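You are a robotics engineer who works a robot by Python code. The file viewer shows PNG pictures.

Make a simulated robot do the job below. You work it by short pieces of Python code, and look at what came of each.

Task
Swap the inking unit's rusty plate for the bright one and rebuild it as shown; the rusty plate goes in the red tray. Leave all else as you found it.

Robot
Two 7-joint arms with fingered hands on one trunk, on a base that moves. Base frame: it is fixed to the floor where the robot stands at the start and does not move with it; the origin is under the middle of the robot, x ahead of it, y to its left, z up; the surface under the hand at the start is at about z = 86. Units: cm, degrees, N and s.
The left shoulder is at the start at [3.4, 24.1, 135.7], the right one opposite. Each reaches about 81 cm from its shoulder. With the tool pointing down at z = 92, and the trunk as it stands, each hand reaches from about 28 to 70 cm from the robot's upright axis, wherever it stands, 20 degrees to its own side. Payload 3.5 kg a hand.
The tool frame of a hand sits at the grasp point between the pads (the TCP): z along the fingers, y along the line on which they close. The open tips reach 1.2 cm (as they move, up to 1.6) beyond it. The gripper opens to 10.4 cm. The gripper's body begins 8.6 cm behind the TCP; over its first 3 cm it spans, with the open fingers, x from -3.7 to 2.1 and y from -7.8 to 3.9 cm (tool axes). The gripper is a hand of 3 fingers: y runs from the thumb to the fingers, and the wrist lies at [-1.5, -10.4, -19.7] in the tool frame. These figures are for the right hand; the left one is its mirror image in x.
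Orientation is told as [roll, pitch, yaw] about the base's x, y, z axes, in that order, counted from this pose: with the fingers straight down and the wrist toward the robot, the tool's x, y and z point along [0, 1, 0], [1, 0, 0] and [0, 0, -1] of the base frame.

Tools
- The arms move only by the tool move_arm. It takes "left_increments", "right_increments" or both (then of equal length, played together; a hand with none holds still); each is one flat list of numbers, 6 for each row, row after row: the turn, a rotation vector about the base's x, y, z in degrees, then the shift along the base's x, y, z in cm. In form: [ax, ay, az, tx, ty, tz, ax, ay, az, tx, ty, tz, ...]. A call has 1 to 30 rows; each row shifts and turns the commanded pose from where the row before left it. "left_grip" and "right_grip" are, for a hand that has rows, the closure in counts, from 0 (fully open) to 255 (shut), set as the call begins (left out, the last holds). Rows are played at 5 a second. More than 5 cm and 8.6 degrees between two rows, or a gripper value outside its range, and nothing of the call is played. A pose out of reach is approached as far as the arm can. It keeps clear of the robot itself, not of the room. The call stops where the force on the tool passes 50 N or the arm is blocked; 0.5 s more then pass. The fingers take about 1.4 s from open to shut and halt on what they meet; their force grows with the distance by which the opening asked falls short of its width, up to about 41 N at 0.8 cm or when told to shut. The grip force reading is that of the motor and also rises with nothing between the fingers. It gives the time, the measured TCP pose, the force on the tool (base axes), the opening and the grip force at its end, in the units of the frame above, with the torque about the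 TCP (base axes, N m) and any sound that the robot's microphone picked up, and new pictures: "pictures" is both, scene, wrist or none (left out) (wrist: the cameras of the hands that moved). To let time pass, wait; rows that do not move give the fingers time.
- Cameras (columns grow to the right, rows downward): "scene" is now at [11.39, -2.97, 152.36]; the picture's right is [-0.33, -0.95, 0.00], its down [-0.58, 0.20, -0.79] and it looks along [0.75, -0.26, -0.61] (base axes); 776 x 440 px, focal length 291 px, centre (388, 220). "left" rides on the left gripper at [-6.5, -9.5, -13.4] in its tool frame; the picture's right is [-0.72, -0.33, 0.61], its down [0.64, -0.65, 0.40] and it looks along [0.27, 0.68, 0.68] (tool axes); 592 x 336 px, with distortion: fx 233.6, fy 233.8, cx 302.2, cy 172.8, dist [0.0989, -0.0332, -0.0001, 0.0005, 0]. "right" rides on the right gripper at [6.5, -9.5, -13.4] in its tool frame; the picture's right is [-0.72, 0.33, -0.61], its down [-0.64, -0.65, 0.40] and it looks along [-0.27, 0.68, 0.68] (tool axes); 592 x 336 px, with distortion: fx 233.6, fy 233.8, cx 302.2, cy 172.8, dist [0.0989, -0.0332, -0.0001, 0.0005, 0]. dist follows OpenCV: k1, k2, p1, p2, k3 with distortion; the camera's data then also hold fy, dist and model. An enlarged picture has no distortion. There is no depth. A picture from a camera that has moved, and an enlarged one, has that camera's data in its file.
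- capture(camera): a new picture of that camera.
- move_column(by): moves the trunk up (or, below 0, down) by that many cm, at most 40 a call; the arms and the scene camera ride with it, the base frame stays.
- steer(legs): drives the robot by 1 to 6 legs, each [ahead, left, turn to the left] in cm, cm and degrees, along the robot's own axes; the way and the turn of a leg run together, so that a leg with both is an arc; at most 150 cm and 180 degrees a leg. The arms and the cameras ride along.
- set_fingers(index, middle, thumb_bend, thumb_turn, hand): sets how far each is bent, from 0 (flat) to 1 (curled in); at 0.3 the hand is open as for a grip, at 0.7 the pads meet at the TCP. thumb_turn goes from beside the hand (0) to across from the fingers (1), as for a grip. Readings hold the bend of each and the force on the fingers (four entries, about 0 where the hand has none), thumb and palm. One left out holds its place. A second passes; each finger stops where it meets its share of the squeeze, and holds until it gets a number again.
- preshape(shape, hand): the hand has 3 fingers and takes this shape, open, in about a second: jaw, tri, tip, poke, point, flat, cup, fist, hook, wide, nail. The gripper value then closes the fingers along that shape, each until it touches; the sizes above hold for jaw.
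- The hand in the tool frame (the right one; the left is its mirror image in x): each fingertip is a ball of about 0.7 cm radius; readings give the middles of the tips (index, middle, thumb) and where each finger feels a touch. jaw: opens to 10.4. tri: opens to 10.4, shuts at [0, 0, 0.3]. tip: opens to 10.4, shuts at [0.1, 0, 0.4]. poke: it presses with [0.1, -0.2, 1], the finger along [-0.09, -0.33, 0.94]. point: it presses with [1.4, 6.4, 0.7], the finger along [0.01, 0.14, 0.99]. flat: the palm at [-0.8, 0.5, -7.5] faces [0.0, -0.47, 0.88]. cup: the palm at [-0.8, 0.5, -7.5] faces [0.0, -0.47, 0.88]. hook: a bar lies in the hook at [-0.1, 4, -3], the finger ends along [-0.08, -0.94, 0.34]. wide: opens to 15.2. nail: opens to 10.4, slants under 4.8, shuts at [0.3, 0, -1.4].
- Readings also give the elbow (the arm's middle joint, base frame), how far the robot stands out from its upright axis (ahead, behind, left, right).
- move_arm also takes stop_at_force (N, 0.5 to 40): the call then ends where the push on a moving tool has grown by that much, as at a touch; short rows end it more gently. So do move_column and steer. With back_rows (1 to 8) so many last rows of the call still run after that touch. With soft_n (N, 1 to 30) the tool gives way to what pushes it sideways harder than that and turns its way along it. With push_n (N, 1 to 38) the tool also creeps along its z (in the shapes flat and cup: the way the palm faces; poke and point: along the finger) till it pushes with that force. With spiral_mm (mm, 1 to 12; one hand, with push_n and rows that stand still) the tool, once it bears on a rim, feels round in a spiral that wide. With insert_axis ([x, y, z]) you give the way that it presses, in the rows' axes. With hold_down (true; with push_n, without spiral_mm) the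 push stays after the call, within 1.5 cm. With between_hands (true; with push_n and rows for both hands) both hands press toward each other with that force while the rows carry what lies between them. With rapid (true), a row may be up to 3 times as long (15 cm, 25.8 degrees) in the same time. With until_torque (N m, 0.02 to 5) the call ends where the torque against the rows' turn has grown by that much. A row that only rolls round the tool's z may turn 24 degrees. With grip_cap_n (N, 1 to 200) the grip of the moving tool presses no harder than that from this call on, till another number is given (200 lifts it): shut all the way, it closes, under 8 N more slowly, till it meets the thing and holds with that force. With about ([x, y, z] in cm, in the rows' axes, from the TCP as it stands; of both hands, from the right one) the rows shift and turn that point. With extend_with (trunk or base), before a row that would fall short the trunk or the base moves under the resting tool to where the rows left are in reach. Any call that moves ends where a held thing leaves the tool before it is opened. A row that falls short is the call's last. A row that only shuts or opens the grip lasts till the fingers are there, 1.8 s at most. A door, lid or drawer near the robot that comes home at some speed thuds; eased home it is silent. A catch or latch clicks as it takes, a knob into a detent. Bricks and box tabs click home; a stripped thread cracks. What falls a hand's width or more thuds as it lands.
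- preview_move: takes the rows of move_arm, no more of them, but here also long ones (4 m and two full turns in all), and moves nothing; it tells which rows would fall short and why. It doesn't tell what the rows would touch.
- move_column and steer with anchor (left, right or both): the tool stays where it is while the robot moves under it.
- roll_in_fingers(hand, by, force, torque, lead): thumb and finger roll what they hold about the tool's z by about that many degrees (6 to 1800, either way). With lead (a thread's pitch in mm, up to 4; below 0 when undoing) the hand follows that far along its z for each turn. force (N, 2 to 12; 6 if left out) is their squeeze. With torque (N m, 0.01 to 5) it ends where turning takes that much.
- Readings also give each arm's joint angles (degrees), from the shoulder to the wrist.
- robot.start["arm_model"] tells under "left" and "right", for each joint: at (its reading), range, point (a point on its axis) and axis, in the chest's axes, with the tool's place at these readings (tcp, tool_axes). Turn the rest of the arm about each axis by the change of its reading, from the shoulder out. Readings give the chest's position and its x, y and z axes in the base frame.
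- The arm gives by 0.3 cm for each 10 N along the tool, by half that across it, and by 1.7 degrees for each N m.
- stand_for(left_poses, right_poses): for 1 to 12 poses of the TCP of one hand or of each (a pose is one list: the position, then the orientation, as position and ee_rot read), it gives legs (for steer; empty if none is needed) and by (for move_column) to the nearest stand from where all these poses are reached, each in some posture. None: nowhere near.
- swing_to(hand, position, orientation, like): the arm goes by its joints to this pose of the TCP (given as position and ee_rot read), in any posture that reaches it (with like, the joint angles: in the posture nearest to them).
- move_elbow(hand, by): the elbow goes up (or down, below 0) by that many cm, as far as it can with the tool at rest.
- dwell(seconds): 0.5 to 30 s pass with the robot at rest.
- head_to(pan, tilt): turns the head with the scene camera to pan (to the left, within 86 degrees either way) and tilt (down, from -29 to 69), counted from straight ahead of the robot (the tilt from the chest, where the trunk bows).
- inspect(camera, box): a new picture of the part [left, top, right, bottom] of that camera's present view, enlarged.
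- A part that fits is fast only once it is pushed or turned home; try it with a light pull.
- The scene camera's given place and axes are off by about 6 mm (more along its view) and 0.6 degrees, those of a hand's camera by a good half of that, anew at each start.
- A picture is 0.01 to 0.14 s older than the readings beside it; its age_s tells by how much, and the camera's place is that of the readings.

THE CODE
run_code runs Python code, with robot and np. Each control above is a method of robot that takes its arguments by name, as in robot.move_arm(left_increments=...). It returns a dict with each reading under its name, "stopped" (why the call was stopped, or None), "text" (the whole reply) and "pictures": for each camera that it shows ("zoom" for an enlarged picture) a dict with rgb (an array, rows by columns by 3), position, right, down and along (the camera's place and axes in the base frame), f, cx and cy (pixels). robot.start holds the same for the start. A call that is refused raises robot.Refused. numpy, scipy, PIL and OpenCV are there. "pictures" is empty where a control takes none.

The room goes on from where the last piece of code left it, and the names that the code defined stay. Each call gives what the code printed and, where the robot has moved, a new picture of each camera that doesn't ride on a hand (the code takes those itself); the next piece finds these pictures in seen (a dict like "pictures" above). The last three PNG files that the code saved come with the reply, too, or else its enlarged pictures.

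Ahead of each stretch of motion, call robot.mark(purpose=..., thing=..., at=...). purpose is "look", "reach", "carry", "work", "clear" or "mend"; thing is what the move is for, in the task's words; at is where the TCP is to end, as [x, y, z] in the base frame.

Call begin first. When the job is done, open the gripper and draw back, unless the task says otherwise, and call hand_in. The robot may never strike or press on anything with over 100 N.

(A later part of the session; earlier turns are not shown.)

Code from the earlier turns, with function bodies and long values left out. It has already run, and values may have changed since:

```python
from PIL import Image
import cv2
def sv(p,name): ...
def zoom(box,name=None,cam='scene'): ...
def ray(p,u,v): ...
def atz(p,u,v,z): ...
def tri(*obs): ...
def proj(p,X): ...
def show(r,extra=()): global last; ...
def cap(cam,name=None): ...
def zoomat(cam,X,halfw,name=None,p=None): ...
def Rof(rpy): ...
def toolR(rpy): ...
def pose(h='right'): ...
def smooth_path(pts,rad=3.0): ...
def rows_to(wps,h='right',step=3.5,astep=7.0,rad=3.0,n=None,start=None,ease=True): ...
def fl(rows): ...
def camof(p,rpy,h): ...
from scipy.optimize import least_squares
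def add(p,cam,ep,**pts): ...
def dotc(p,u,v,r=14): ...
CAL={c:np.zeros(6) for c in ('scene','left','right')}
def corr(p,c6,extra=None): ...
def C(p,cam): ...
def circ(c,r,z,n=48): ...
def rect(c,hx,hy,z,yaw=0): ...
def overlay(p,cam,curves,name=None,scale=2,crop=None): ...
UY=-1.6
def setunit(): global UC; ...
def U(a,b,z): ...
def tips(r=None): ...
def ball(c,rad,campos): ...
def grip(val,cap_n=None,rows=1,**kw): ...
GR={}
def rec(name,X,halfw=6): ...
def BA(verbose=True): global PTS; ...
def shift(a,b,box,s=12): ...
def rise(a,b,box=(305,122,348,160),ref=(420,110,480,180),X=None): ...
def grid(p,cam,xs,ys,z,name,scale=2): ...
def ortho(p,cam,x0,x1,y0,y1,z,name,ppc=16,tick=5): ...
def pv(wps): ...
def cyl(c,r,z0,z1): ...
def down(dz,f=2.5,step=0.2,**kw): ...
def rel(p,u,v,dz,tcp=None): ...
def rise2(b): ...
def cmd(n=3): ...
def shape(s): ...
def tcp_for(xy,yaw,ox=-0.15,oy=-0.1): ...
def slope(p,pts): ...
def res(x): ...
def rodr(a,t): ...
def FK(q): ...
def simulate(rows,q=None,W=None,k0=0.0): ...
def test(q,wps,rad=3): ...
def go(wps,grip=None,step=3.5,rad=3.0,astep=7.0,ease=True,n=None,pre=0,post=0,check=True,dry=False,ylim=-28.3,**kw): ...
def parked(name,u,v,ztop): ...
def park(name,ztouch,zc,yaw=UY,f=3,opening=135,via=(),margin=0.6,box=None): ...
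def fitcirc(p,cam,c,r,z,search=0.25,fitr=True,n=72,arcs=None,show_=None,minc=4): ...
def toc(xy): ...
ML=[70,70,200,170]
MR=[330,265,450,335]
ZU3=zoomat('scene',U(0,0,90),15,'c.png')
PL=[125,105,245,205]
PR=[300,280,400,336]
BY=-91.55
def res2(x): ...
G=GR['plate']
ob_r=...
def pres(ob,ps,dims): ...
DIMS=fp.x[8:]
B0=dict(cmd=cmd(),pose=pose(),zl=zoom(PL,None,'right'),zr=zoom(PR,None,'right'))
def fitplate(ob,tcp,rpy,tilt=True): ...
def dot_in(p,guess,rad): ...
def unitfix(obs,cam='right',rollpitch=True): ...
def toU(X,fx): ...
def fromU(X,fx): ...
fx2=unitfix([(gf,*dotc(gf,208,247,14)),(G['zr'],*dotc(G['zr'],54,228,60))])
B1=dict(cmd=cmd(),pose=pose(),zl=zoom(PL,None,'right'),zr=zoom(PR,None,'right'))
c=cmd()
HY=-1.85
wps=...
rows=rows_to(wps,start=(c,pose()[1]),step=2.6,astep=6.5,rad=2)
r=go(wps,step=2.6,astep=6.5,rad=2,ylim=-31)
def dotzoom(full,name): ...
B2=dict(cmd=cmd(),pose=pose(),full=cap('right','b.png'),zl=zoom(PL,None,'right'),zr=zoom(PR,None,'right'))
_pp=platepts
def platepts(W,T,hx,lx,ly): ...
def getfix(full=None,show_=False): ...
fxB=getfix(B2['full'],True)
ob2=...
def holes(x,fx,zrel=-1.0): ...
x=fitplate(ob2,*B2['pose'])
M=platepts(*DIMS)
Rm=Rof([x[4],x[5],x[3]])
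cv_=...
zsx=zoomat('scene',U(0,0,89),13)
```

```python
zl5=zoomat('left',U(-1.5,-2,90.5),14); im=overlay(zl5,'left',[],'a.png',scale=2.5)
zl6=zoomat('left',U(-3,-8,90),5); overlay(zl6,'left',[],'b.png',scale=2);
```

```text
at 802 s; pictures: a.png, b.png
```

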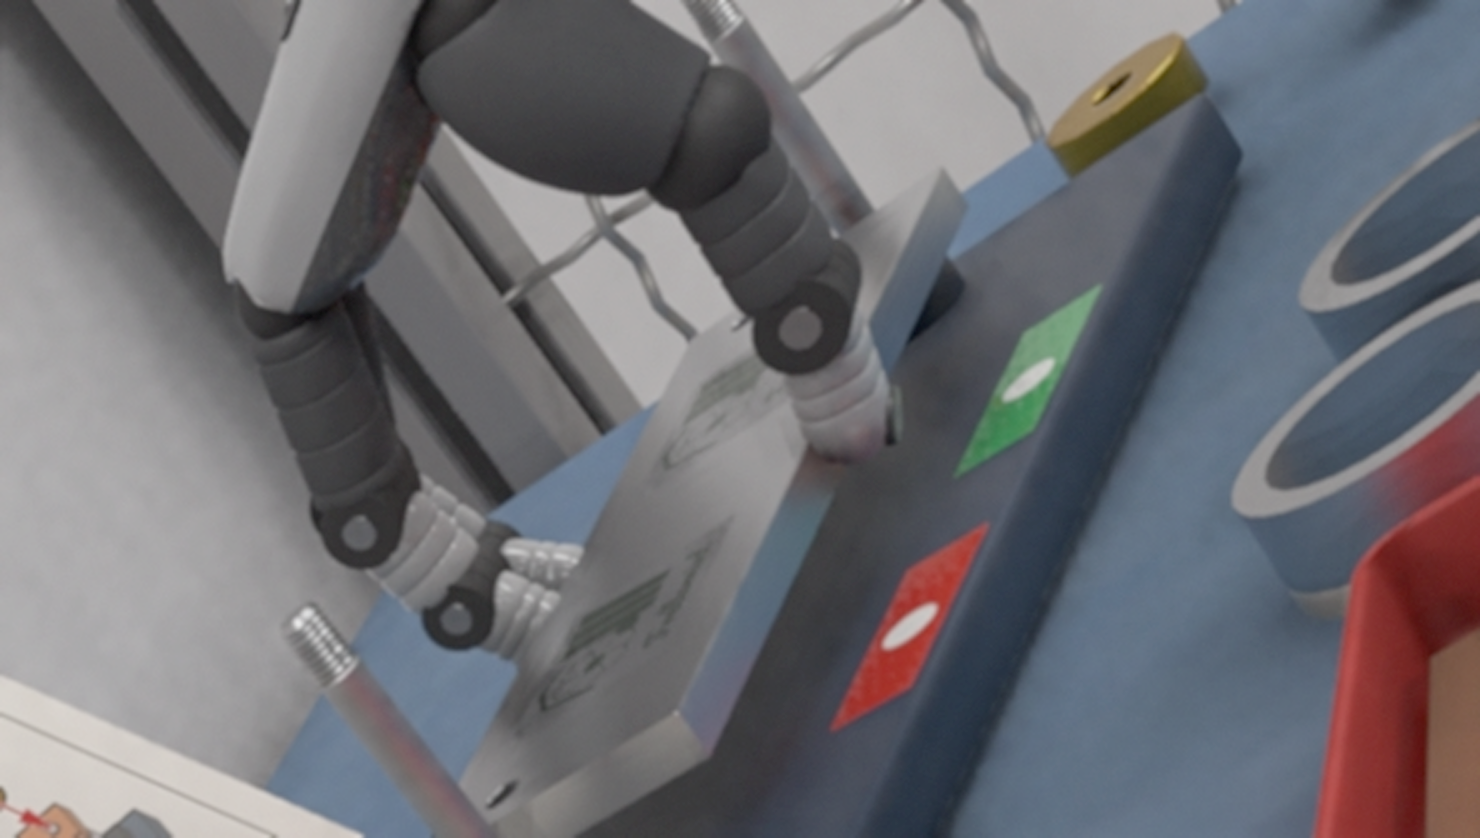

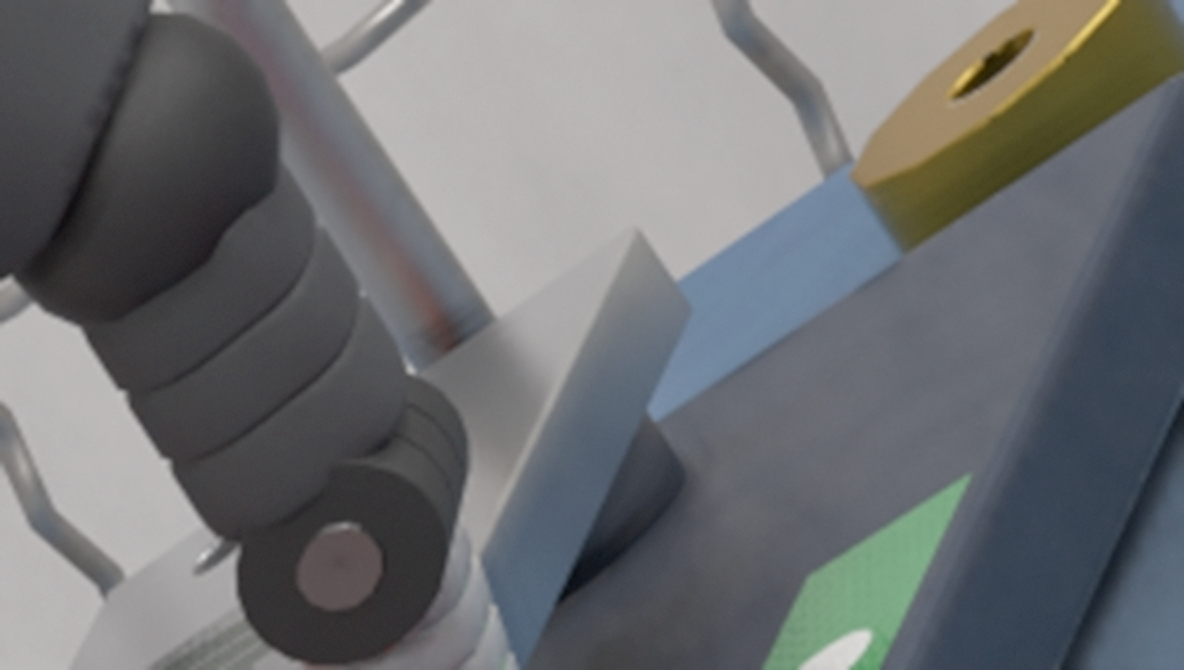

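```python
UF=np.array([70.75,-9.38,88.02,-1.95])   # nominal unit frame
UFEAT=dict(rd=[0,4,0],gd=[0,-4,0])
def joint(views,model,x0,verbose=True):
    """views: list of (cam,[(pic,name,u,v,sigma)]); model: name->local xyz. returns pose in unit frame (x,y,z,yaw,roll,pitch)"""
    def f(x,det=False):
        Rm=Rof([x[4],x[5],x[3]]); r=[]
        for i,(cam,obs) in enumerate(views):
            e=x[6+6*i:12+6*i]
            for p,n,u,v,s in obs:
                X=np.array(UFEAT[n],float) if n in UFEAT else Rm.apply(model[n])+x[:3]
                r+=list((proj(corr(p,CAL[cam],e),fromU(X,UF))-[u,v])/s)
            if not det: r+=list(e/[.3,.3,.3,.2,.2,.25])
        return np.array(r)
    s=least_squares(f,np.r_[x0,np.zeros(6*len(views))],loss='soft_l1',f_scale=1.5); sd=np.sqrt(np.diag(np.linalg.inv(s.jac.T@s.jac)))[:6]
    if verbose: print('pose',s.x[:6],'sd',sd,'\n res',f(s.x,True).round(1))
    return s.x[:6]
def dotobs(full=None):
    full=full or cap('right'); out=[]
    for n in ('rd','gd'):
        z,u,v=dotzoom(full,n); im=z['rgb'].astype(float).min(axis=2)
        m=(im>0.6*np.percentile(im[max(0,int(v)-25):int(v)+25,max(0,int(u)-25):int(u)+25],80)).astype(np.uint8)
        nl,lab,stt,cen=cv2.connectedComponentsWithStats(m); k=lab[int(v),int(u)]
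        assert k>0,'no dot'
        cnt=max(cv2.findContours((lab==k).astype(np.uint8),cv2.RETR_EXTERNAL,cv2.CHAIN_APPROX_NONE)[0],key=len)[:,0,:]+0.5
        q=C(z,'right'); Pw=np.array([atz(q,a,b,88.0) for a,b in cnt[::3]])[:,:2]
        ff=least_squares(lambda x:np.linalg.norm(Pw-x[:2],axis=1)-x[2],[*Pw.mean(0),0.5],loss='cauchy',f_scale=0.02)
        assert abs(ff.x[2]-0.5)<0.06,ff.x
        out.append((z,n,*proj(q,[*ff.x[:2],88.0]),1.0))
    return out
M=platepts(*DIMS)
vr=[(p,n,u,v,1.3) for p,n,u,v in ob2]+dotobs(B2['full'])
vs=[(zsx,n,u/2,v/2,0.8) for n,(u,v) in dict(BL=(277,367),FL=(370,601),FR=(1411,344),BR=(1275,131),hole=(364,418),holeR=(1260,203),lab=(467,368),lab2=(527,512),lab3=(1225,341)).items()]+[(zsx,'rd',*dotc(zsx,343,352,25),0.4),(zsx,'gd',*dotc(zsx,573,299,25),0.4)]
vl=[(zl5,n,u/2.5,v/2.5,0.8) for n,(u,v) in dict(FL=(676,712),FLb=(707,755),FR=(943,168),FRb=(967,205),hole=(501,795),rd=(910,627),gd=(1029,380)).items()]
xp=joint([('right',vr),('scene',vs),('left',vl)],M,[4.4,-0.2,2.7,0.5,-1,0])
Rm=Rof([xp[4],xp[5],xp[3]]); HB=np.array([Rm.apply(np.array(M[k])+[0,0,-1])+xp[:3] for k in ('hole','holeR')]); print(HB)
# reference: the seated rusty plate, same method
vr0=[(p,n,u,v,1.3) for p,n,u,v in ob_r+[(G['zr'],'lab3',285,83)]]+[(G['full'],'rd',*dotc(G['full'],208,247,14),0.3),(G['zr'],'gd',*dotc(G['zr'],54,228,60),1.5)]
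vs0=[(ZU3,n,u,v,0.8) for n,(u,v) in dict(BL=(173,233),FL=(211,337),FR=(652,235),BR=(598,141),hole=(208,257),holeR=(590,173)).items()]+[(ZU3,'rd',*dotc(ZU3,350,352,20),0.4),(ZU3,'gd',*dotc(ZU3,547,306,20),0.4)]
x0_=joint([('right',vr0),('scene',vs0)],M,[4.4,0,1,0,0,0]); Rm=Rof([x0_[4],x0_[5],x0_[3]]); print(np.array([Rm.apply(np.array(M[k])+[0,0,-1])+x0_[:3] for k in ('hole','holeR')]))
```

```text
pose [ 4.41 -0.17  2.69  0.74 -0.82  0.06] sd [0.01 0.01 0.02 0.09 0.13 0.28] 
 res [-0.4 -0.2  0.2  0.4 -0.6 -0.3  0.5  0.5  0.3 -0.7  0.1 -1.1  1.  -0.1 -0.  -1.8 -1.5  2.2  0.3  0.1 -0.2  0.3  1.4 -0.3  0.5 -0.1  0.7 -0.9  0.1
  0.4 -0.2  0.3  0.1  0.6 -2.2  0.1 -0.5  0.7  1.   0.  -0.2 -0.1 -0.4 -0.2 -0.7  0.2  0.3  0.7 -1.2 -1.4  0.7  1.   0.4 -1.1  0.3 -0.1  0.   0.3]
[[ 5.49  7.83  1.57]
 [ 5.69 -8.17  1.8 ]]
pose [ 4.41  0.01  0.94 -0.21 -0.29 -0.86] sd [0.02 0.02 0.04 0.18 0.24 0.38] 
 res [ 0.  -0.3  0.5 -0.1 -0.2  0.6  0.6  0.6 -0.  -0.4 -0.6 -0.7 -1.5  0.7  0.4 -4.2  1.8  1.5 -0.6  0.1 -0.1 -0.3  0.   1.  -2.5 -0.4  0.6 -0.1 -0.7
  0.5  0.1  0.3  0.2 -0.2  0.3 -0.7  0.2  0.2]
[[ 5.64  8.   -0.08]
 [ 5.58 -8.    0.  ]]
at 802 s; pictures: 1069_zoom.png, 1070_zoom.png
```

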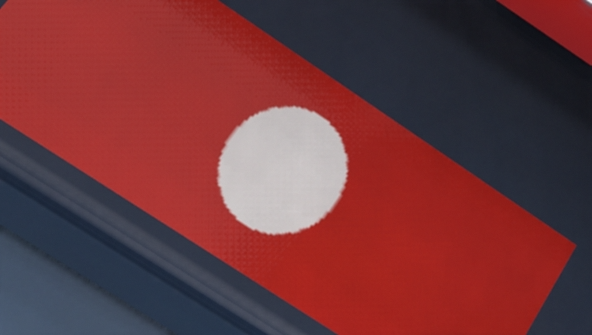

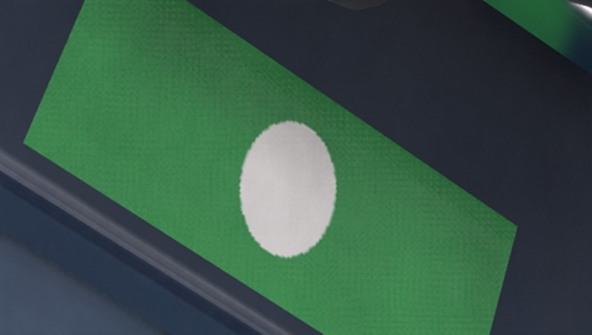

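```python
def inc(rot,sh,n=1,**kw):
    r=robot.move_arm(right_increments=fl(np.tile(np.r_[rot,sh]/n,(n,1))),**kw); show(r); return r
r=inc([0.8,0,-0.78],[0.0,0.17,-0.5],2,about=[-0.27,0.03,0])
B3=dict(cmd=cmd(),pose=pose(),full=cap('right'),zl=zoom(PL,None,'right'),zr=zoom(PR,None,'right'))
dl=shift(B2['zl'],B3['zl'],(430,185,545,300),20); dh=shift(B2['zl'],B3['zl'],(355,90,415,140),20); dr=shift(B2['zr'],B3['zr'],(400,250,455,295),20); print(dl,dh,dr)
do=dotobs(B3['full'])
vr=[(B3['zl'] if p is B2['zl'] else B3['zr'],n,u+(dl if p is B2['zl'] else dr)[0][0],v+(dl if p is B2['zl'] else dr)[0][1],1.3) for p,n,u,v in ob2]+do
def joint1(vr,model,x0,rp):
    def f(x):
        Rm=Rof([x[4],x[5],x[3]]); r=[]
        for p,n,u,v,s in vr:
            X=np.array(UFEAT[n],float) if n in UFEAT else Rm.apply(model[n])+x[:3]
            r+=list((proj(corr(p,CAL['right'],x[6:]),fromU(X,UF))-[u,v])/s)
        return np.r_[r,x[6:]/[.3,.3,.3,.15,.15,.25],(x[4:6]-rp)/0.2]
    s=least_squares(f,np.r_[x0,np.zeros(6)],loss='soft_l1',f_scale=1.5); print('pose',s.x[:6]); return s.x[:6]
xp3=joint1(vr,M,[4.4,0,2.2,0,0,0],np.array([0,0.06])); Rm=Rof([xp3[4],xp3[5],xp3[3]]); print(np.array([Rm.apply(np.array(M[k])+[0,0,-1])+xp3[:3] for k in ('hole','holeR')]))
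Image.fromarray(np.hstack([B3['zl']['rgb'],B3['zr']['rgb']])).save('a.png'); zoomat('left',U(-1.5,-2,90.5),14,'c.png');
```

```text
t: 802.8 | stopped: None | position: [75.38, -9.5, 90.04] | ee_rot: [0.7, 0.0, -2.5] | contact_force: [0.2, -0.5, -7.2] | moment: [0.0, -0.05, -0.03] | opening: 4.49 | grip_force: 28.4 | finger forces: [17.6, 9.0, 0.0, 0.0, 26.8, 0.0] | fingertips: [[0.45, 3.12, 0.41], [-1.14, 3.14, 0.36], [0.11, -3.58, 0.26]] | joint angles: [89.8, 28.1, -120.1, 64.6, 61.7, -34.3, 65.6] | elbow: [43.53, -22.21, 123.69] | stands out: [71.0, 24.0, 56.5, 43.7]
   >> right joints allow a turn about the tool's z of: [60.0, -10.0]
(array([ 0.26, -7.19]), np.float32(0.90205014)) (array([ 5.09, -9.07]), np.float32(0.9954362)) (array([-15.09,  18.9 ]), np.float32(0.99474716))
pose [ 4.34 -0.04  2.14 -1.26  0.25 -0.03]
[[ 5.7   7.94  1.17]
 [ 5.35 -8.06  1.1 ]]
at 803 s; pictures: scene, a.png, c.png
```

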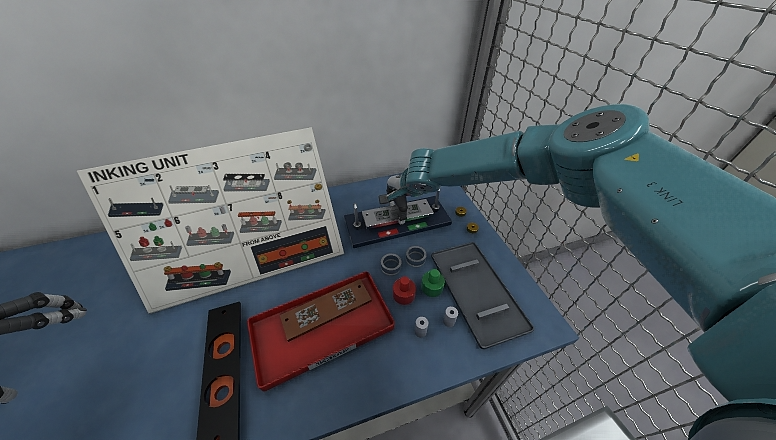

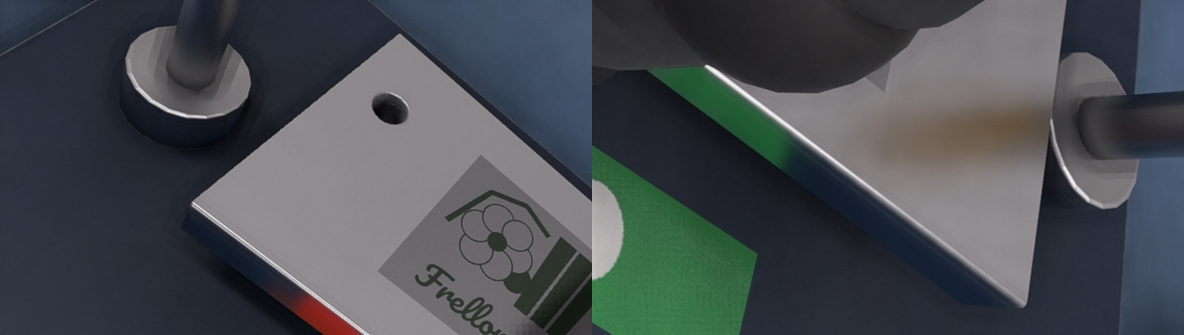

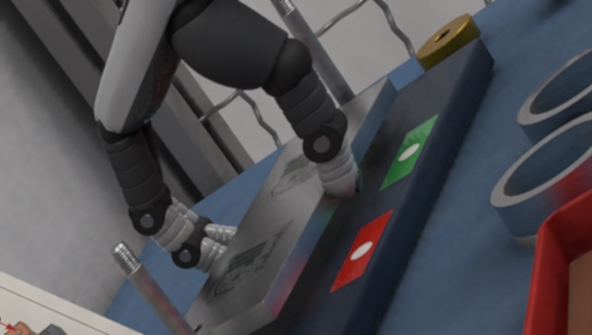

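```python
for k in range(4):
    zl_=zoom(PL,None,'right'); zr_=zoom(PR,None,'right')
    print(shift(B3['zl'],zl_,(360,85,420,135),20)[0],shift(B3['zr'],zr_,(385,265,440,312),20)[0],zl_['age_s'])
print(B2['zl']['age_s'],B2['zr']['age_s'],B3['zl']['age_s'],B3['zr']['age_s'])
```

```text
[ 0. -0.] [-0.02  0.  ] 0.018
[ 0. -0.] [-0.02  0.  ] 0.018
[ 0. -0.] [-0.02 -0.  ] 0.018
[ 0. -0.] [-0.02 -0.  ] 0.018
0.036 0.036 0.018 0.018
at 803 s; pictures: 1088_zoom.png, 1089_zoom.png, 1090_zoom.png
```

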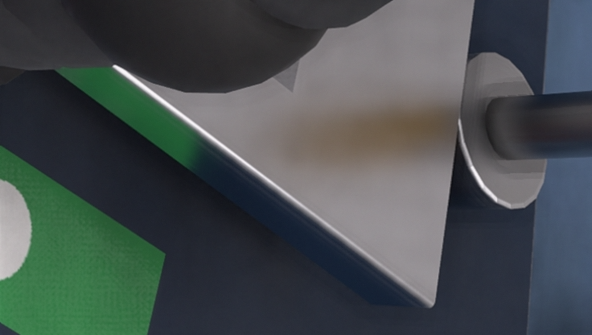

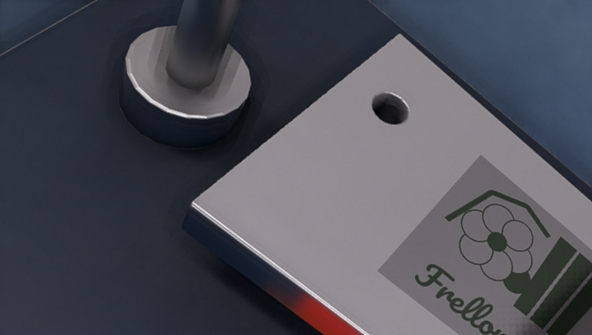

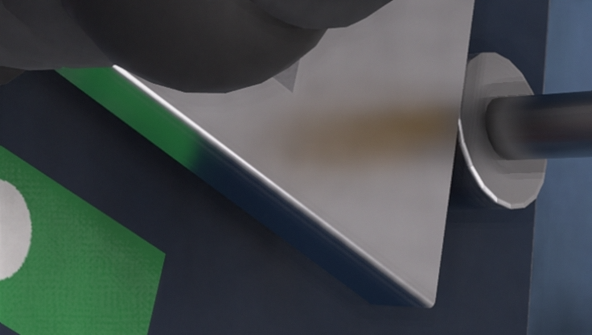

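```python
def platenow():
    full=cap('right'); zl_=zoom(PL,None,'right'); zr_=zoom(PR,None,'right')
    vr=[]
    for n,(u,v),bx in [('BL',(392,41),(372,28,412,66)),('FL',(189,219),(176,200,215,240)),('hole',(385,117),(360,92,410,142)),('lab',(477,162),(455,148,500,188)),('lab2',(378,284),(362,264,402,304))]:
        d,sc=shift(B2['zl'],zl_,bx,24); vr.append((zl_,n,u+d[0],v+d[1],1.3))
    d,sc=shift(B2['zr'],zr_,(405,255,460,296),28); vr.append((zr_,'FR',450+d[0],286+d[1],1.3)); print('right end',d,'hole',np.array(vr[2][2:4])-[385,117])
    d,sc=shift(B2['zr'],zr_,(290,62,322,90),28); vr.append((zr_,'lab3',308+d[0],79+d[1],3))
    vr+=dotobs(full); x=joint1(vr,M,[4.4,0,2.2,0,0,0],np.array([0,0.06])); Rm=Rof([x[4],x[5],x[3]])
    print(np.array([Rm.apply(np.array(M[k])+[0,0,-1])+x[:3] for k in ('hole','holeR')]))
    Image.fromarray(np.hstack([zl_['rgb'],zr_['rgb']])).save('a.png'); return x
x3=platenow()
r=robot.dwell(seconds=0.5); show(r); x4=platenow()
```

```text
right end [-15.16  18.97] hole [ 5.09 -9.07]
pose [ 4.42 -0.    2.15 -1.78  0.07  0.01]
[[ 5.85  7.96  1.16]
 [ 5.35 -8.03  1.14]]
t: 803.3 | stopped: None | position: [75.39, -9.5, 90.05] | ee_rot: [0.7, 0.0, -2.5] | contact_force: [0.2, -0.5, -8.1] | moment: [-0.02, 0.02, -0.03] | opening: 4.49 | grip_force: 27.6 | finger forces: [17.4, 9.2, 0.0, 0.0, 26.9, 0.1] | fingertips: [[0.45, 3.12, 0.41], [-1.14, 3.14, 0.36], [0.11, -3.58, 0.26]] | joint angles: [89.8, 28.1, -120.1, 64.6, 61.7, -34.3, 65.5] | elbow: [43.53, -22.21, 123.69] | stands out: [71.0, 24.0, 56.5, 43.7]
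right end [-13.07  17.29] hole [ 4.19 -7.97]
pose [ 4.42 -0.01  2.16 -1.62  0.04  0.02]
[[ 5.83  7.95  1.17]
 [ 5.38 -8.04  1.16]]
at 803 s; pictures: scene, a.png
```

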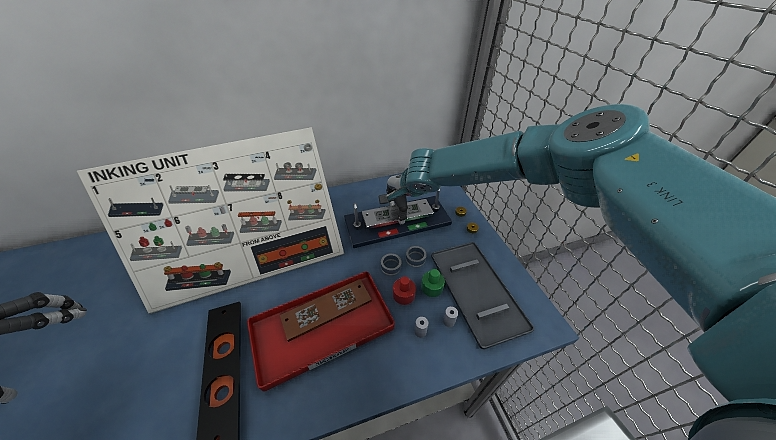

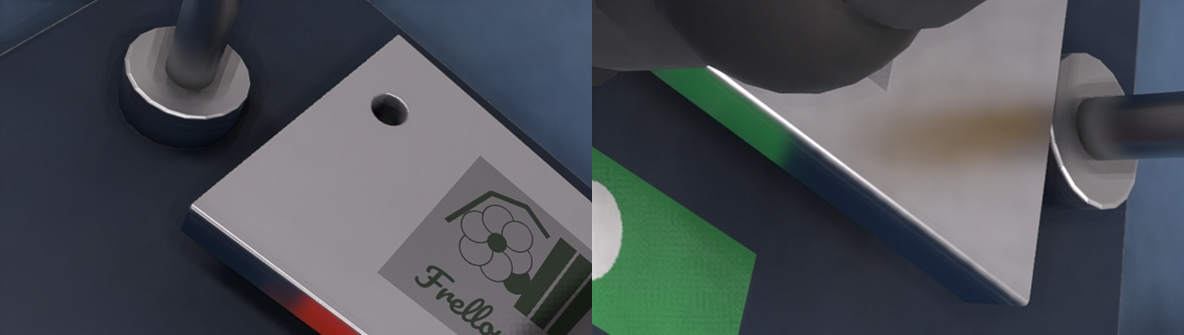

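```python
r=robot.move_arm(right_increments=[0]*6); show(r); x5=platenow()
```

```text
t: 803.6 | stopped: None | position: [75.38, -9.5, 90.05] | ee_rot: [0.7, 0.0, -2.5] | contact_force: [0.1, 0.5, -9.1] | moment: [-0.03, -0.03, 0.0] | opening: 4.49 | grip_force: 28.2 | finger forces: [17.5, 9.3, 0.0, 0.0, 26.9, 0.0] | fingertips: [[0.45, 3.12, 0.41], [-1.14, 3.14, 0.36], [0.11, -3.58, 0.26]] | joint angles: [89.8, 28.1, -120.1, 64.6, 61.7, -34.3, 65.5] | elbow: [43.53, -22.21, 123.69] | stands out: [71.0, 24.0, 56.5, 43.7]
   >> right joints allow a turn about the tool's z of: [60.0, -10.0]
right end [-13.13  17.27] hole [ 4.2  -7.97]
pose [ 4.42 -0.01  2.16 -1.62  0.04  0.02]
[[ 5.83  7.96  1.17]
 [ 5.38 -8.04  1.15]]
at 804 s; pictures: scene, a.png
```

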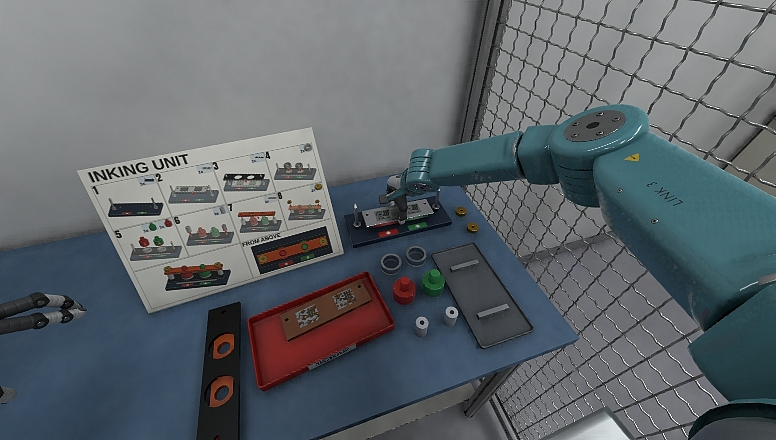

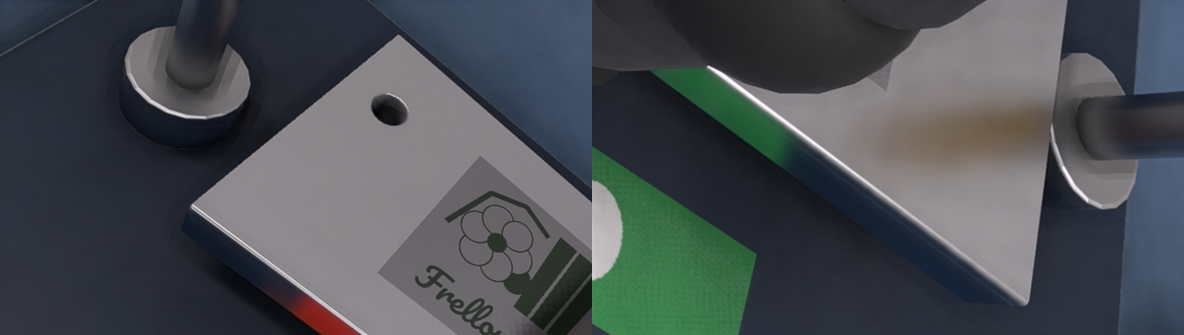

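```python
r=inc([0,0,1.55],[-0.02,0.01,-0.1],4,about=[-0.27,0.03,0]); x6=platenow()
```

```text
t: 804.9 | stopped: None | position: [75.44, -9.4, 90.04] | ee_rot: [0.7, 0.1, -1.1] | contact_force: [0.0, -0.3, -8.5] | moment: [0.02, -0.01, 0.02] | opening: 4.48 | grip_force: 28.0 | finger forces: [17.2, 10.6, 0.0, 0.0, 27.8, 0.1] | fingertips: [[0.45, 3.12, 0.41], [-1.14, 3.14, 0.36], [-0.18, -3.5, 0.28]] | joint angles: [89.8, 28.2, -120.0, 64.4, 62.8, -33.4, 63.2] | elbow: [43.31, -22.25, 123.65] | stands out: [71.1, 24.0, 56.5, 43.8]
   >> right joints allow a turn about the tool's z of: [70.0, -10.0]
right end [-3.29  5.83] hole [ 0.89 -1.74]
pose [ 4.42 -0.02  2.2   1.   -0.    0.06]
[[ 5.46  8.    1.19]
 [ 5.74 -8.    1.19]]
at 805 s; pictures: scene, a.png
```

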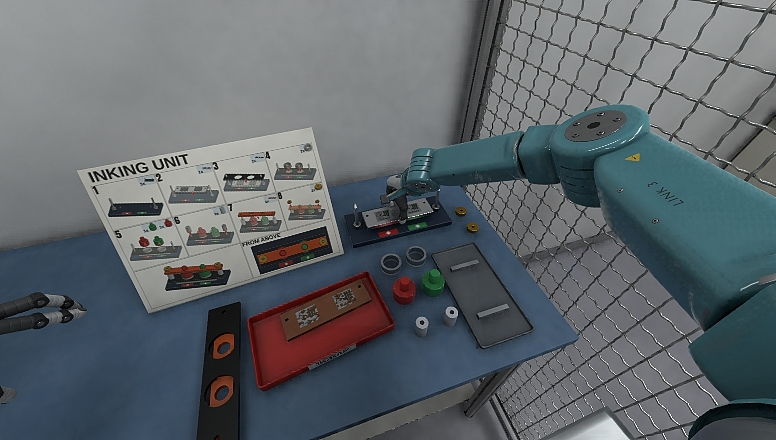

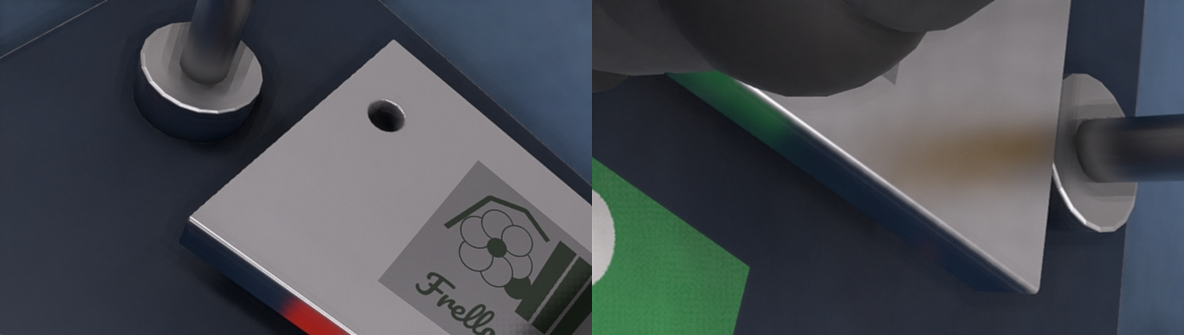

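```python
robot.mark(purpose='work',thing='bright plate',at=[75.4,-9.45,89.0])
rows=[0,0,-0.25,-0.005,0.005,-0.08]*2+[0,0,0,0,0,-0.1]*12
r=robot.move_arm(right_increments=rows,stop_at_force=4); show(r); x7=platenow()
zoomat('left',U(-1.5,-2,89.5),14,'c.png');
```

```text
t: 808.4 | stopped: stopped in row 14 (right hand): the force on the tool changed by as much as was asked; the commanded pose now lies on the row's line, as far along as the tool got | position: [75.37, -9.42, 88.93] | ee_rot: [0.7, 0.0, -1.8] | contact_force: [0.4, 0.0, -6.1] | moment: [0.02, -0.08, -0.03] | opening: 4.48 | grip_force: 28.0 | finger forces: [17.8, 11.9, 0.0, 0.0, 28.2, 0.0] | fingertips: [[0.45, 3.12, 0.41], [-1.14, 3.14, 0.36], [-0.12, -3.53, 0.32]] | joint angles: [87.8, 27.0, -120.3, 62.0, 62.0, -32.2, 64.3] | elbow: [43.24, -21.69, 122.71] | stands out: [71.0, 24.0, 56.6, 43.1]
   >> right joints allow a turn about the tool's z of: [60.0, -10.0]
   >> stopped in row 14 (right hand): the force on the tool changed by as much as was asked; the commanded pose now lies on the row's line, as far along as the tool got
right end [-4.15  8.53] hole [ 1.38 -2.  ]
pose [ 4.38 -0.03  1.1   0.28 -0.06  0.09]
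[[ 5.53  7.98  0.09]
 [ 5.61 -8.02  0.1 ]]
at 808 s; pictures: scene, a.png, c.png
```

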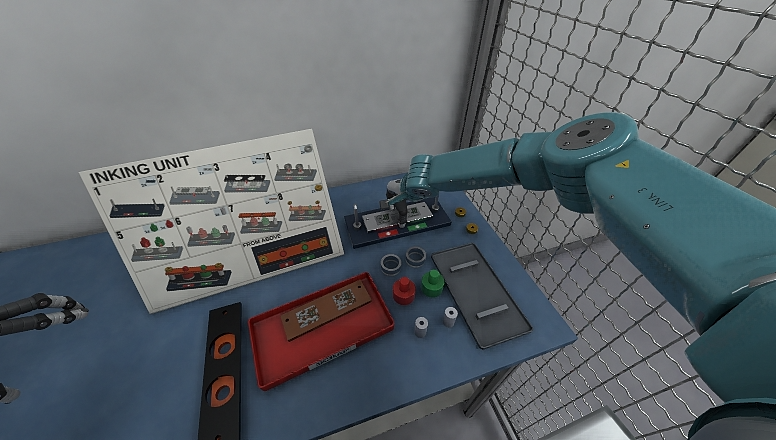

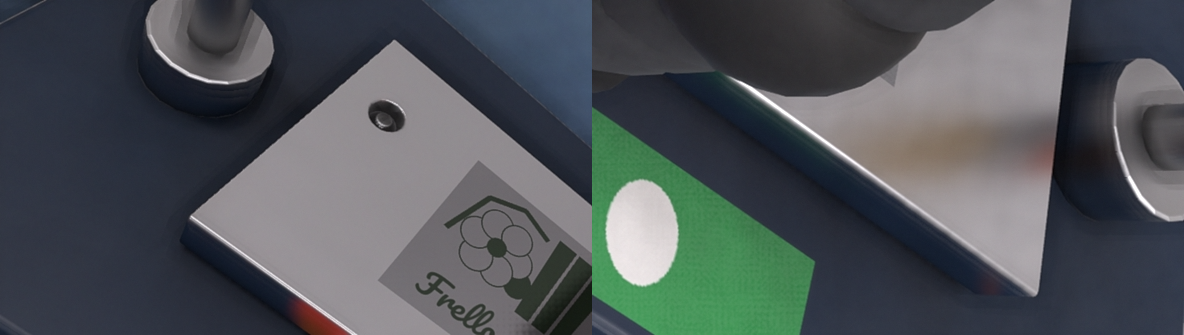

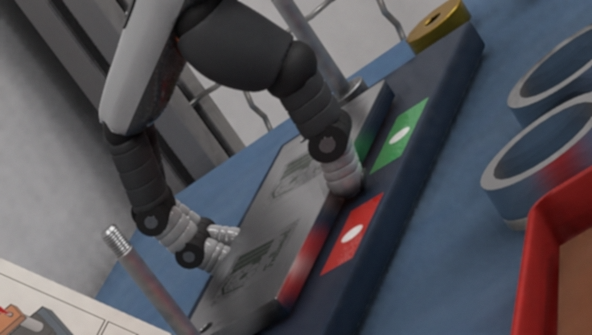

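```python
robot.mark(purpose='clear',thing='bright plate',at=[75.4,-9.4,94])
r=grip(70); x8=platenow()
c=cmd(); r=go([([c[0],c[1],94],UY)],step=2)
r=robot.move_elbow(hand='right',by=-17); show(r)
zs=zoomat('scene',U(0,0,89),13,'b.png'); zoomat('left',U(-1.5,-2,89.5),14,'c.png');
```

```text
t: 810.5 | stopped: None | position: [75.35, -9.42, 88.94] | ee_rot: [0.7, -0.1, -1.8] | contact_force: [-0.1, 0.1, 1.5] | moment: [-0.06, -0.06, -0.01] | opening: 7.86 | grip_force: 0.0 | finger forces: [0.0, 1.3, 0.0, 0.0, 0.1, 0.0] | fingertips: [[0.67, 4.45, 0.48], [-1.08, 4.63, 0.42], [-0.02, -4.53, 0.32]] | joint angles: [87.7, 27.0, -120.2, 61.9, 61.9, -32.2, 64.2] | elbow: [43.24, -21.69, 122.71] | stands out: [71.7, 24.0, 56.6, 43.1]
   >> right joints allow a turn about the tool's z of: [60.0, -10.0]
right end [-16.91  11.51] hole [0.02 0.91]
pose [ 4.36 -0.01  0.94 -0.04 -0.04  0.09]
[[ 5.55  7.99 -0.07]
 [ 5.54 -8.01 -0.06]]
t: 811.7 | stopped: None | position: [75.36, -9.45, 93.81] | ee_rot: [0.2, 0.0, -1.5] | contact_force: [-0.4, -0.1, -0.4] | moment: [0.01, 0.0, -0.02] | opening: 7.77 | grip_force: 0.0 | finger forces: [0.0, 0.1, 0.0, 0.1, 0.0, 0.0] | fingertips: [[0.67, 4.45, 0.48], [-1.07, 4.55, 0.39], [-0.02, -4.53, 0.32]] | joint angles: [93.4, 30.1, -118.4, 68.4, 64.4, -37.9, 61.8] | elbow: [43.09, -22.84, 125.89] | stands out: [71.7, 24.0, 56.6, 44.6]
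   >> right joints allow a turn about the tool's z of: [70.0, -10.0]
t: 814.1 | stopped: None | position: [75.33, -9.47, 93.82] | ee_rot: [0.3, 0.1, -1.5] | contact_force: [0.0, -0.7, 0.6] | moment: [0.02, 0.02, 0.03] | opening: 7.77 | grip_force: 0.1 | finger forces: [0.1, 0.0, 0.0, 0.0, 0.1, 0.0] | fingertips: [[0.67, 4.45, 0.48], [-1.07, 4.55, 0.39], [-0.02, -4.53, 0.32]] | joint angles: [50.6, 18.7, -30.4, 68.4, 21.7, -69.0, 22.3] | elbow: [38.57, -18.77, 109.59] | stands out: [71.7, 24.0, 56.6, 39.6]
at 814 s; pictures: scene, a.png, b.png, c.png
```

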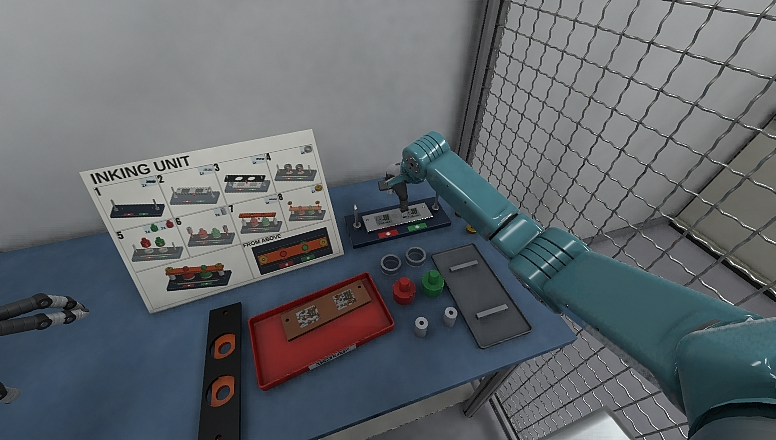

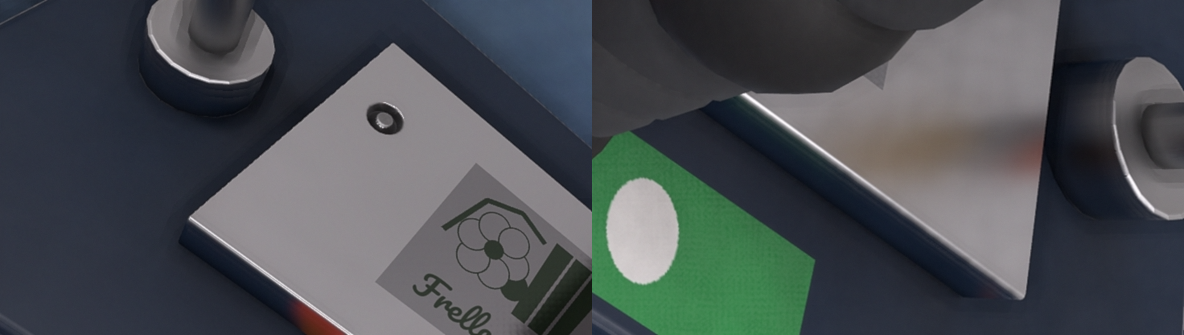

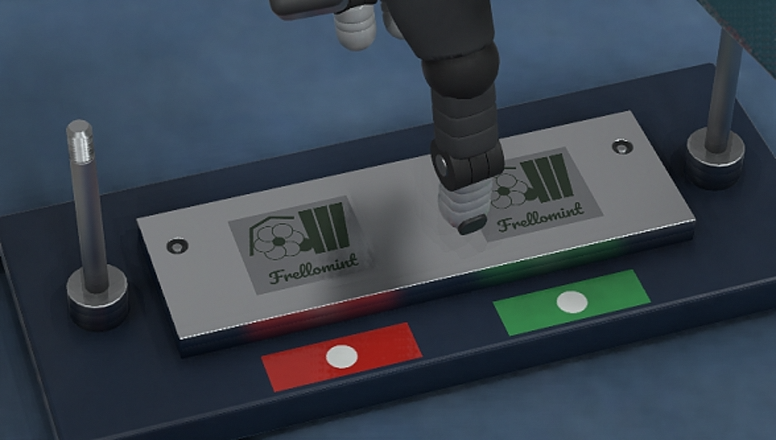

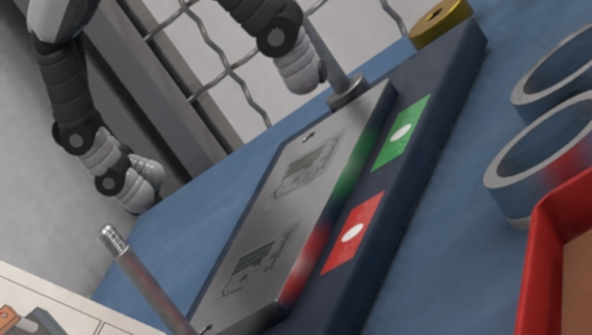

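```python
mp=GR['mask_park']['cmd']
robot.mark(purpose='reach',thing='black mask',at=[float(v) for v in mp])
r=go([([66,-6,98],5),([55,16,98],55),([mp[0],mp[1],95],89.9),([mp[0],mp[1],90],89.9)],rad=4,grip=76)
Rm=cap('right','a.png'); zml=zoom(ML,None,'right'); zmr=zoom(MR,None,'right')
im=np.hstack([zml['rgb'],zmr['rgb']]); Image.fromarray((255*(im/255)**0.55).astype(np.uint8)).save('b.png')
g=GR['mask_park']; zt_=87.95
ref=[atz(C(g['zl'],'right'),374,158,zt_+g['pose'][0][2]-g['cmd'][2])-g['pose'][0]+g['cmd'],atz(C(g['zr'],'right'),317,188,zt_+g['pose'][0][2]-g['cmd'][2])-g['pose'][0]+g['cmd']]; print(np.array(ref))
off=pose()[0]-cmd(); print([proj(C(z,'right'),X+off) for z,X in zip((zml,zmr),ref)])
```

```text
elbow ymin -21.4 zmin 105.6 wrist ymin -10.4 q end [ 50. -14. -61.  62.  51. -65. -32.]
t: 819.3 | stopped: None | position: [50.44, 33.68, 90.05] | ee_rot: [-0.4, 0.0, 89.7] | contact_force: [0.4, -0.6, 0.7] | moment: [0.02, -0.01, -0.02] | opening: 7.51 | grip_force: 0.1 | finger forces: [0.1, 0.1, 0.0, 0.1, 0.1, 0.0] | fingertips: [[0.59, 4.38, 0.34], [-1.09, 4.26, 0.36], [0.04, -4.34, 0.21]] | joint angles: [62.8, -9.6, -82.2, 63.4, 69.8, -52.1, -23.0] | elbow: [40.61, -2.39, 112.66] | stands out: [49.0, 24.0, 56.6, 30.1]
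   >> right joints allow a turn about the tool's z of: [80.0, -30.0]
[[39.88 33.44 87.95]
 [61.92 33.31 87.95]]
[array([354.17, 219.34]), array([224.1 , 196.69])]
at 819 s; pictures: scene, a.png, b.png
```

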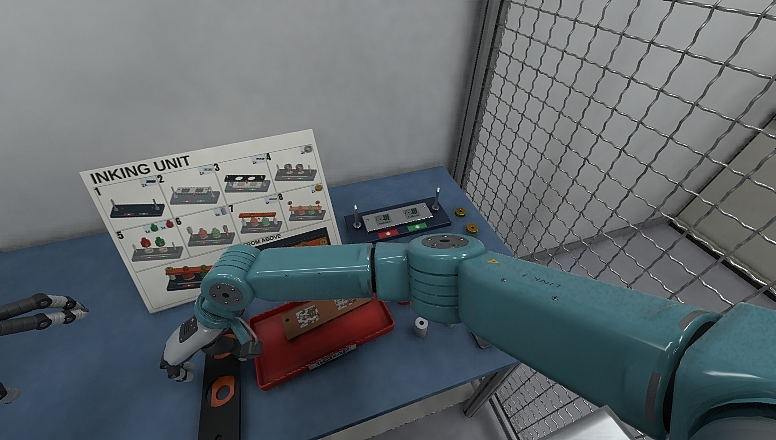

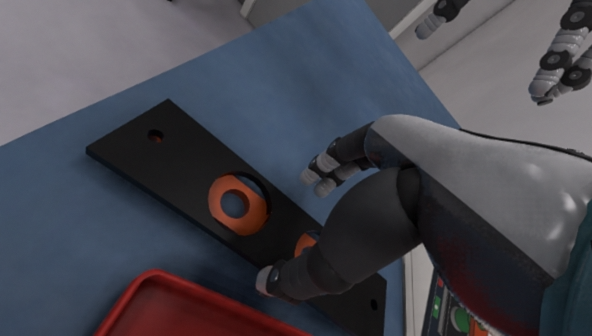

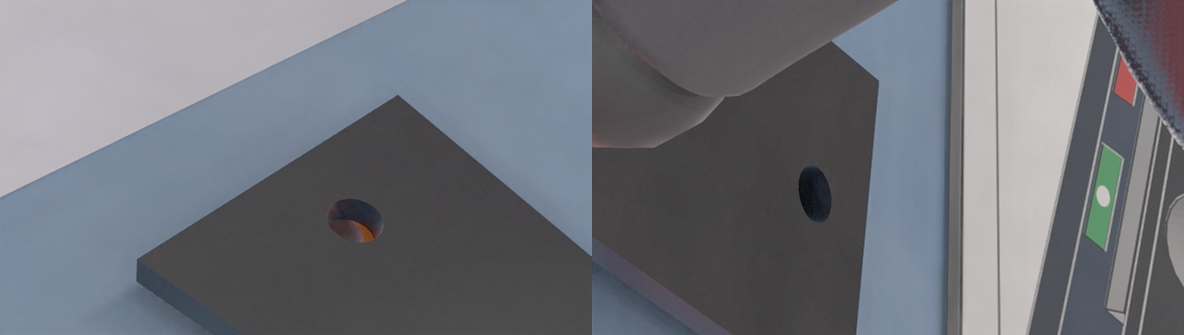

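```python
r=go([([50.55,33.63,87.95],89.8)],step=1.0,stop_at_force=4); assert not r['stopped']
r=grip(255,16,rows=8); print(r['right_touch'])
assert r['right_finger forces'][4]>10
M0=dict(cmd=cmd(),pose=pose(),zl=zoom(ML,None,'right'),zr=zoom(MR,None,'right'))
robot.mark(purpose='carry',thing='black mask',at=[75.3,-9.45,89.9])
r=robot.move_arm(right_increments=[0,0,0,0,0,0.4]*3); show(r)
M1=dict(cmd=cmd(),pose=pose(),zl=zoom(ML,None,'right'),zr=zoom(MR,None,'right'))
im=np.vstack([np.hstack([m['zl']['rgb'],m['zr']['rgb']]) for m in (M0,M1)]); Image.fromarray((255*(im/255)**0.55).astype(np.uint8)).save('b.png')
```

```text
t: 820.6 | stopped: None | position: [50.49, 33.49, 87.82] | ee_rot: [0.1, -0.2, 90.3] | contact_force: [1.2, -0.2, 1.4] | moment: [0.02, -0.01, 0.02] | opening: 7.51 | grip_force: 0.1 | finger forces: [0.1, 0.1, 0.0, 0.0, 0.0, 0.1] | fingertips: [[0.59, 4.38, 0.34], [-1.09, 4.26, 0.36], [0.04, -4.34, 0.21]] | joint angles: [62.9, -10.2, -85.8, 59.4, 74.2, -48.3, -26.5] | elbow: [40.84, -1.92, 112.82] | stands out: [49.0, 24.0, 56.6, 30.2]
   >> right joints allow a turn about the tool's z of: [80.0, -20.0]
t: 823.0 | stopped: None | position: [50.46, 33.52, 87.83] | ee_rot: [0.1, -0.2, 90.4] | contact_force: [-0.1, 0.0, -0.1] | moment: [0.01, 0.01, 0.0] | opening: 5.35 | grip_force: 15.8 | finger forces: [9.6, 6.0, 0.0, 0.0, 15.5, 0.0] | fingertips: [[0.63, 3.13, 0.33], [-1.15, 3.3, 0.46], [-0.08, -3.7, 0.44]] | joint angles: [62.9, -10.2, -85.7, 59.4, 74.2, -48.3, -26.6] | elbow: [40.84, -1.92, 112.82] | stands out: [49.0, 24.0, 56.6, 30.2]
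   >> right joints allow a turn about the tool's z of: [80.0, -20.0]
[[0.54, 2.86, 0.46], [-1.06, 2.8, 0.42], [0.02, -3.12, 0.31]]
t: 823.9 | stopped: None | position: [50.6, 33.63, 89.16] | ee_rot: [0.1, -0.2, 90.3] | contact_force: [-1.2, 0.3, -0.6] | moment: [0.03, 0.03, 0.01] | opening: 5.38 | grip_force: 15.7 | finger forces: [9.6, 5.8, 0.0, 0.1, 15.4, 0.0] | fingertips: [[0.52, 3.17, 0.41], [-1.15, 3.3, 0.46], [-0.08, -3.7, 0.44]] | joint angles: [64.0, -9.9, -85.2, 61.2, 73.9, -49.5, -24.9] | elbow: [41.21, -2.25, 113.11] | stands out: [49.0, 24.0, 56.6, 30.1]
   >> right joints allow a turn about the tool's z of: [80.0, -30.0]
at 824 s; pictures: scene, b.png
```

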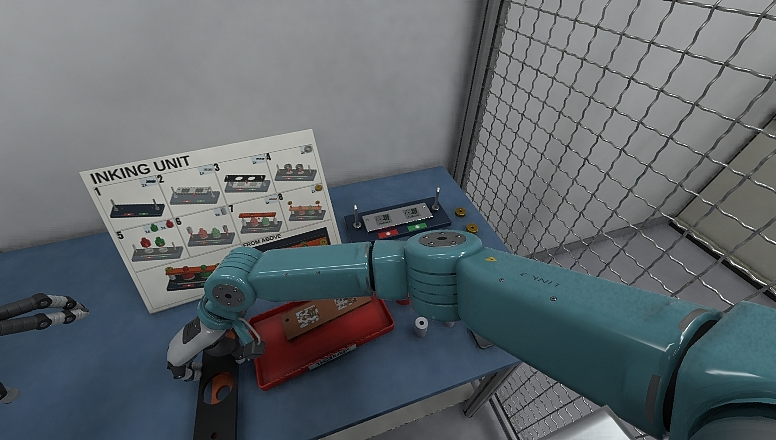

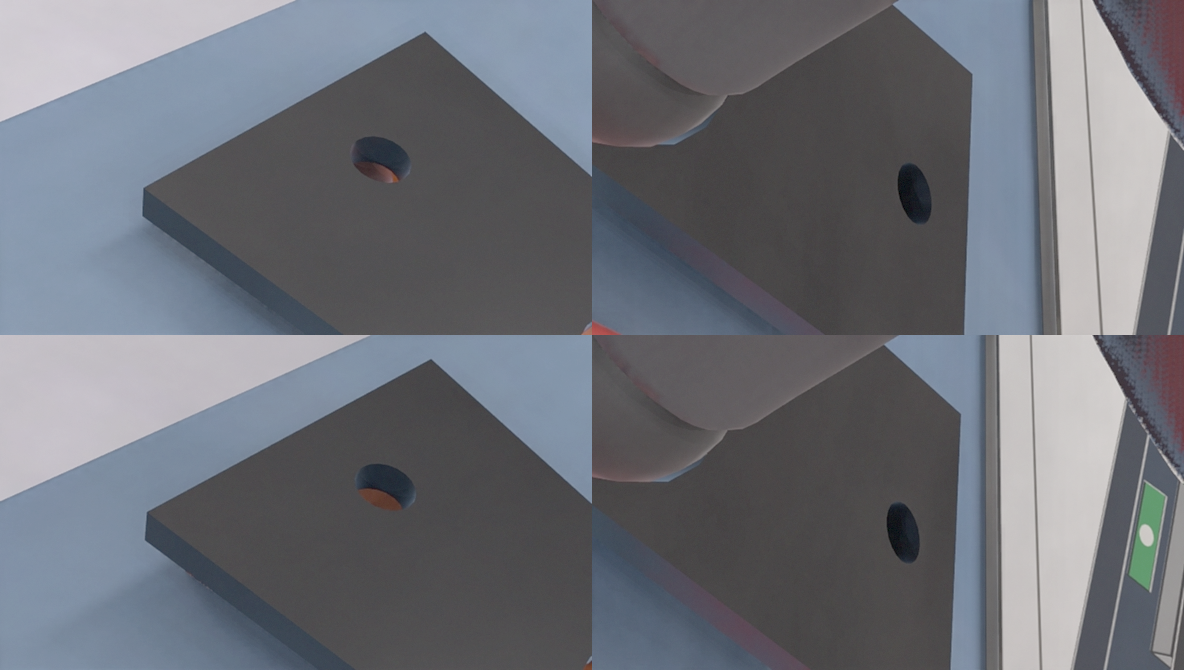

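```python
c=cmd()
r=go([([c[0],c[1],94],None),([54,20,98],70),([66,0,99.2],15),([75.35,-9.45,99.2],-1.9),([75.35,-9.45,97.7],-1.9)],rad=4,step=3.0,astep=6.5)
M2=dict(cmd=cmd(),pose=pose(),full=cap('right'),zl=zoom(ML,None,'right'),zr=zoom(MR,None,'right'))
im=np.hstack([M2['zl']['rgb'],M2['zr']['rgb']]); Image.fromarray((255*(im/255)**0.55).astype(np.uint8)).save('a.png')
M2['s']=zoomat('scene',U(0,0,93),17); overlay(M2['s'],'scene',[],'b.png'); M2['l']=zoomat('left',U(0,0,93.5),17); overlay(M2['l'],'left',[],'c.png',2.5);
```

```text
elbow ymin -26.3 zmin 113.8 wrist ymin -10.7 q end [ 71.  33. -69.  72.  45. -62.  43.]
t: 829.7 | stopped: None | position: [75.48, -9.37, 97.68] | ee_rot: [0.0, 0.2, -2.0] | contact_force: [0.5, 0.0, -1.8] | moment: [-0.03, 0.01, 0.0] | opening: 5.33 | grip_force: 15.9 | finger forces: [9.7, 6.0, 0.0, 0.0, 15.9, 0.0] | fingertips: [[0.56, 3.21, 0.48], [-1.16, 3.29, 0.35], [-0.08, -3.7, 0.44]] | joint angles: [72.6, 33.6, -72.4, 71.9, 46.7, -61.0, 44.3] | elbow: [40.65, -24.45, 118.63] | stands out: [71.0, 24.0, 56.6, 45.8]
   >> right joints allow a turn about the tool's z of: [70.0, -60.0]
at 830 s; pictures: scene, a.png, b.png, c.png
```

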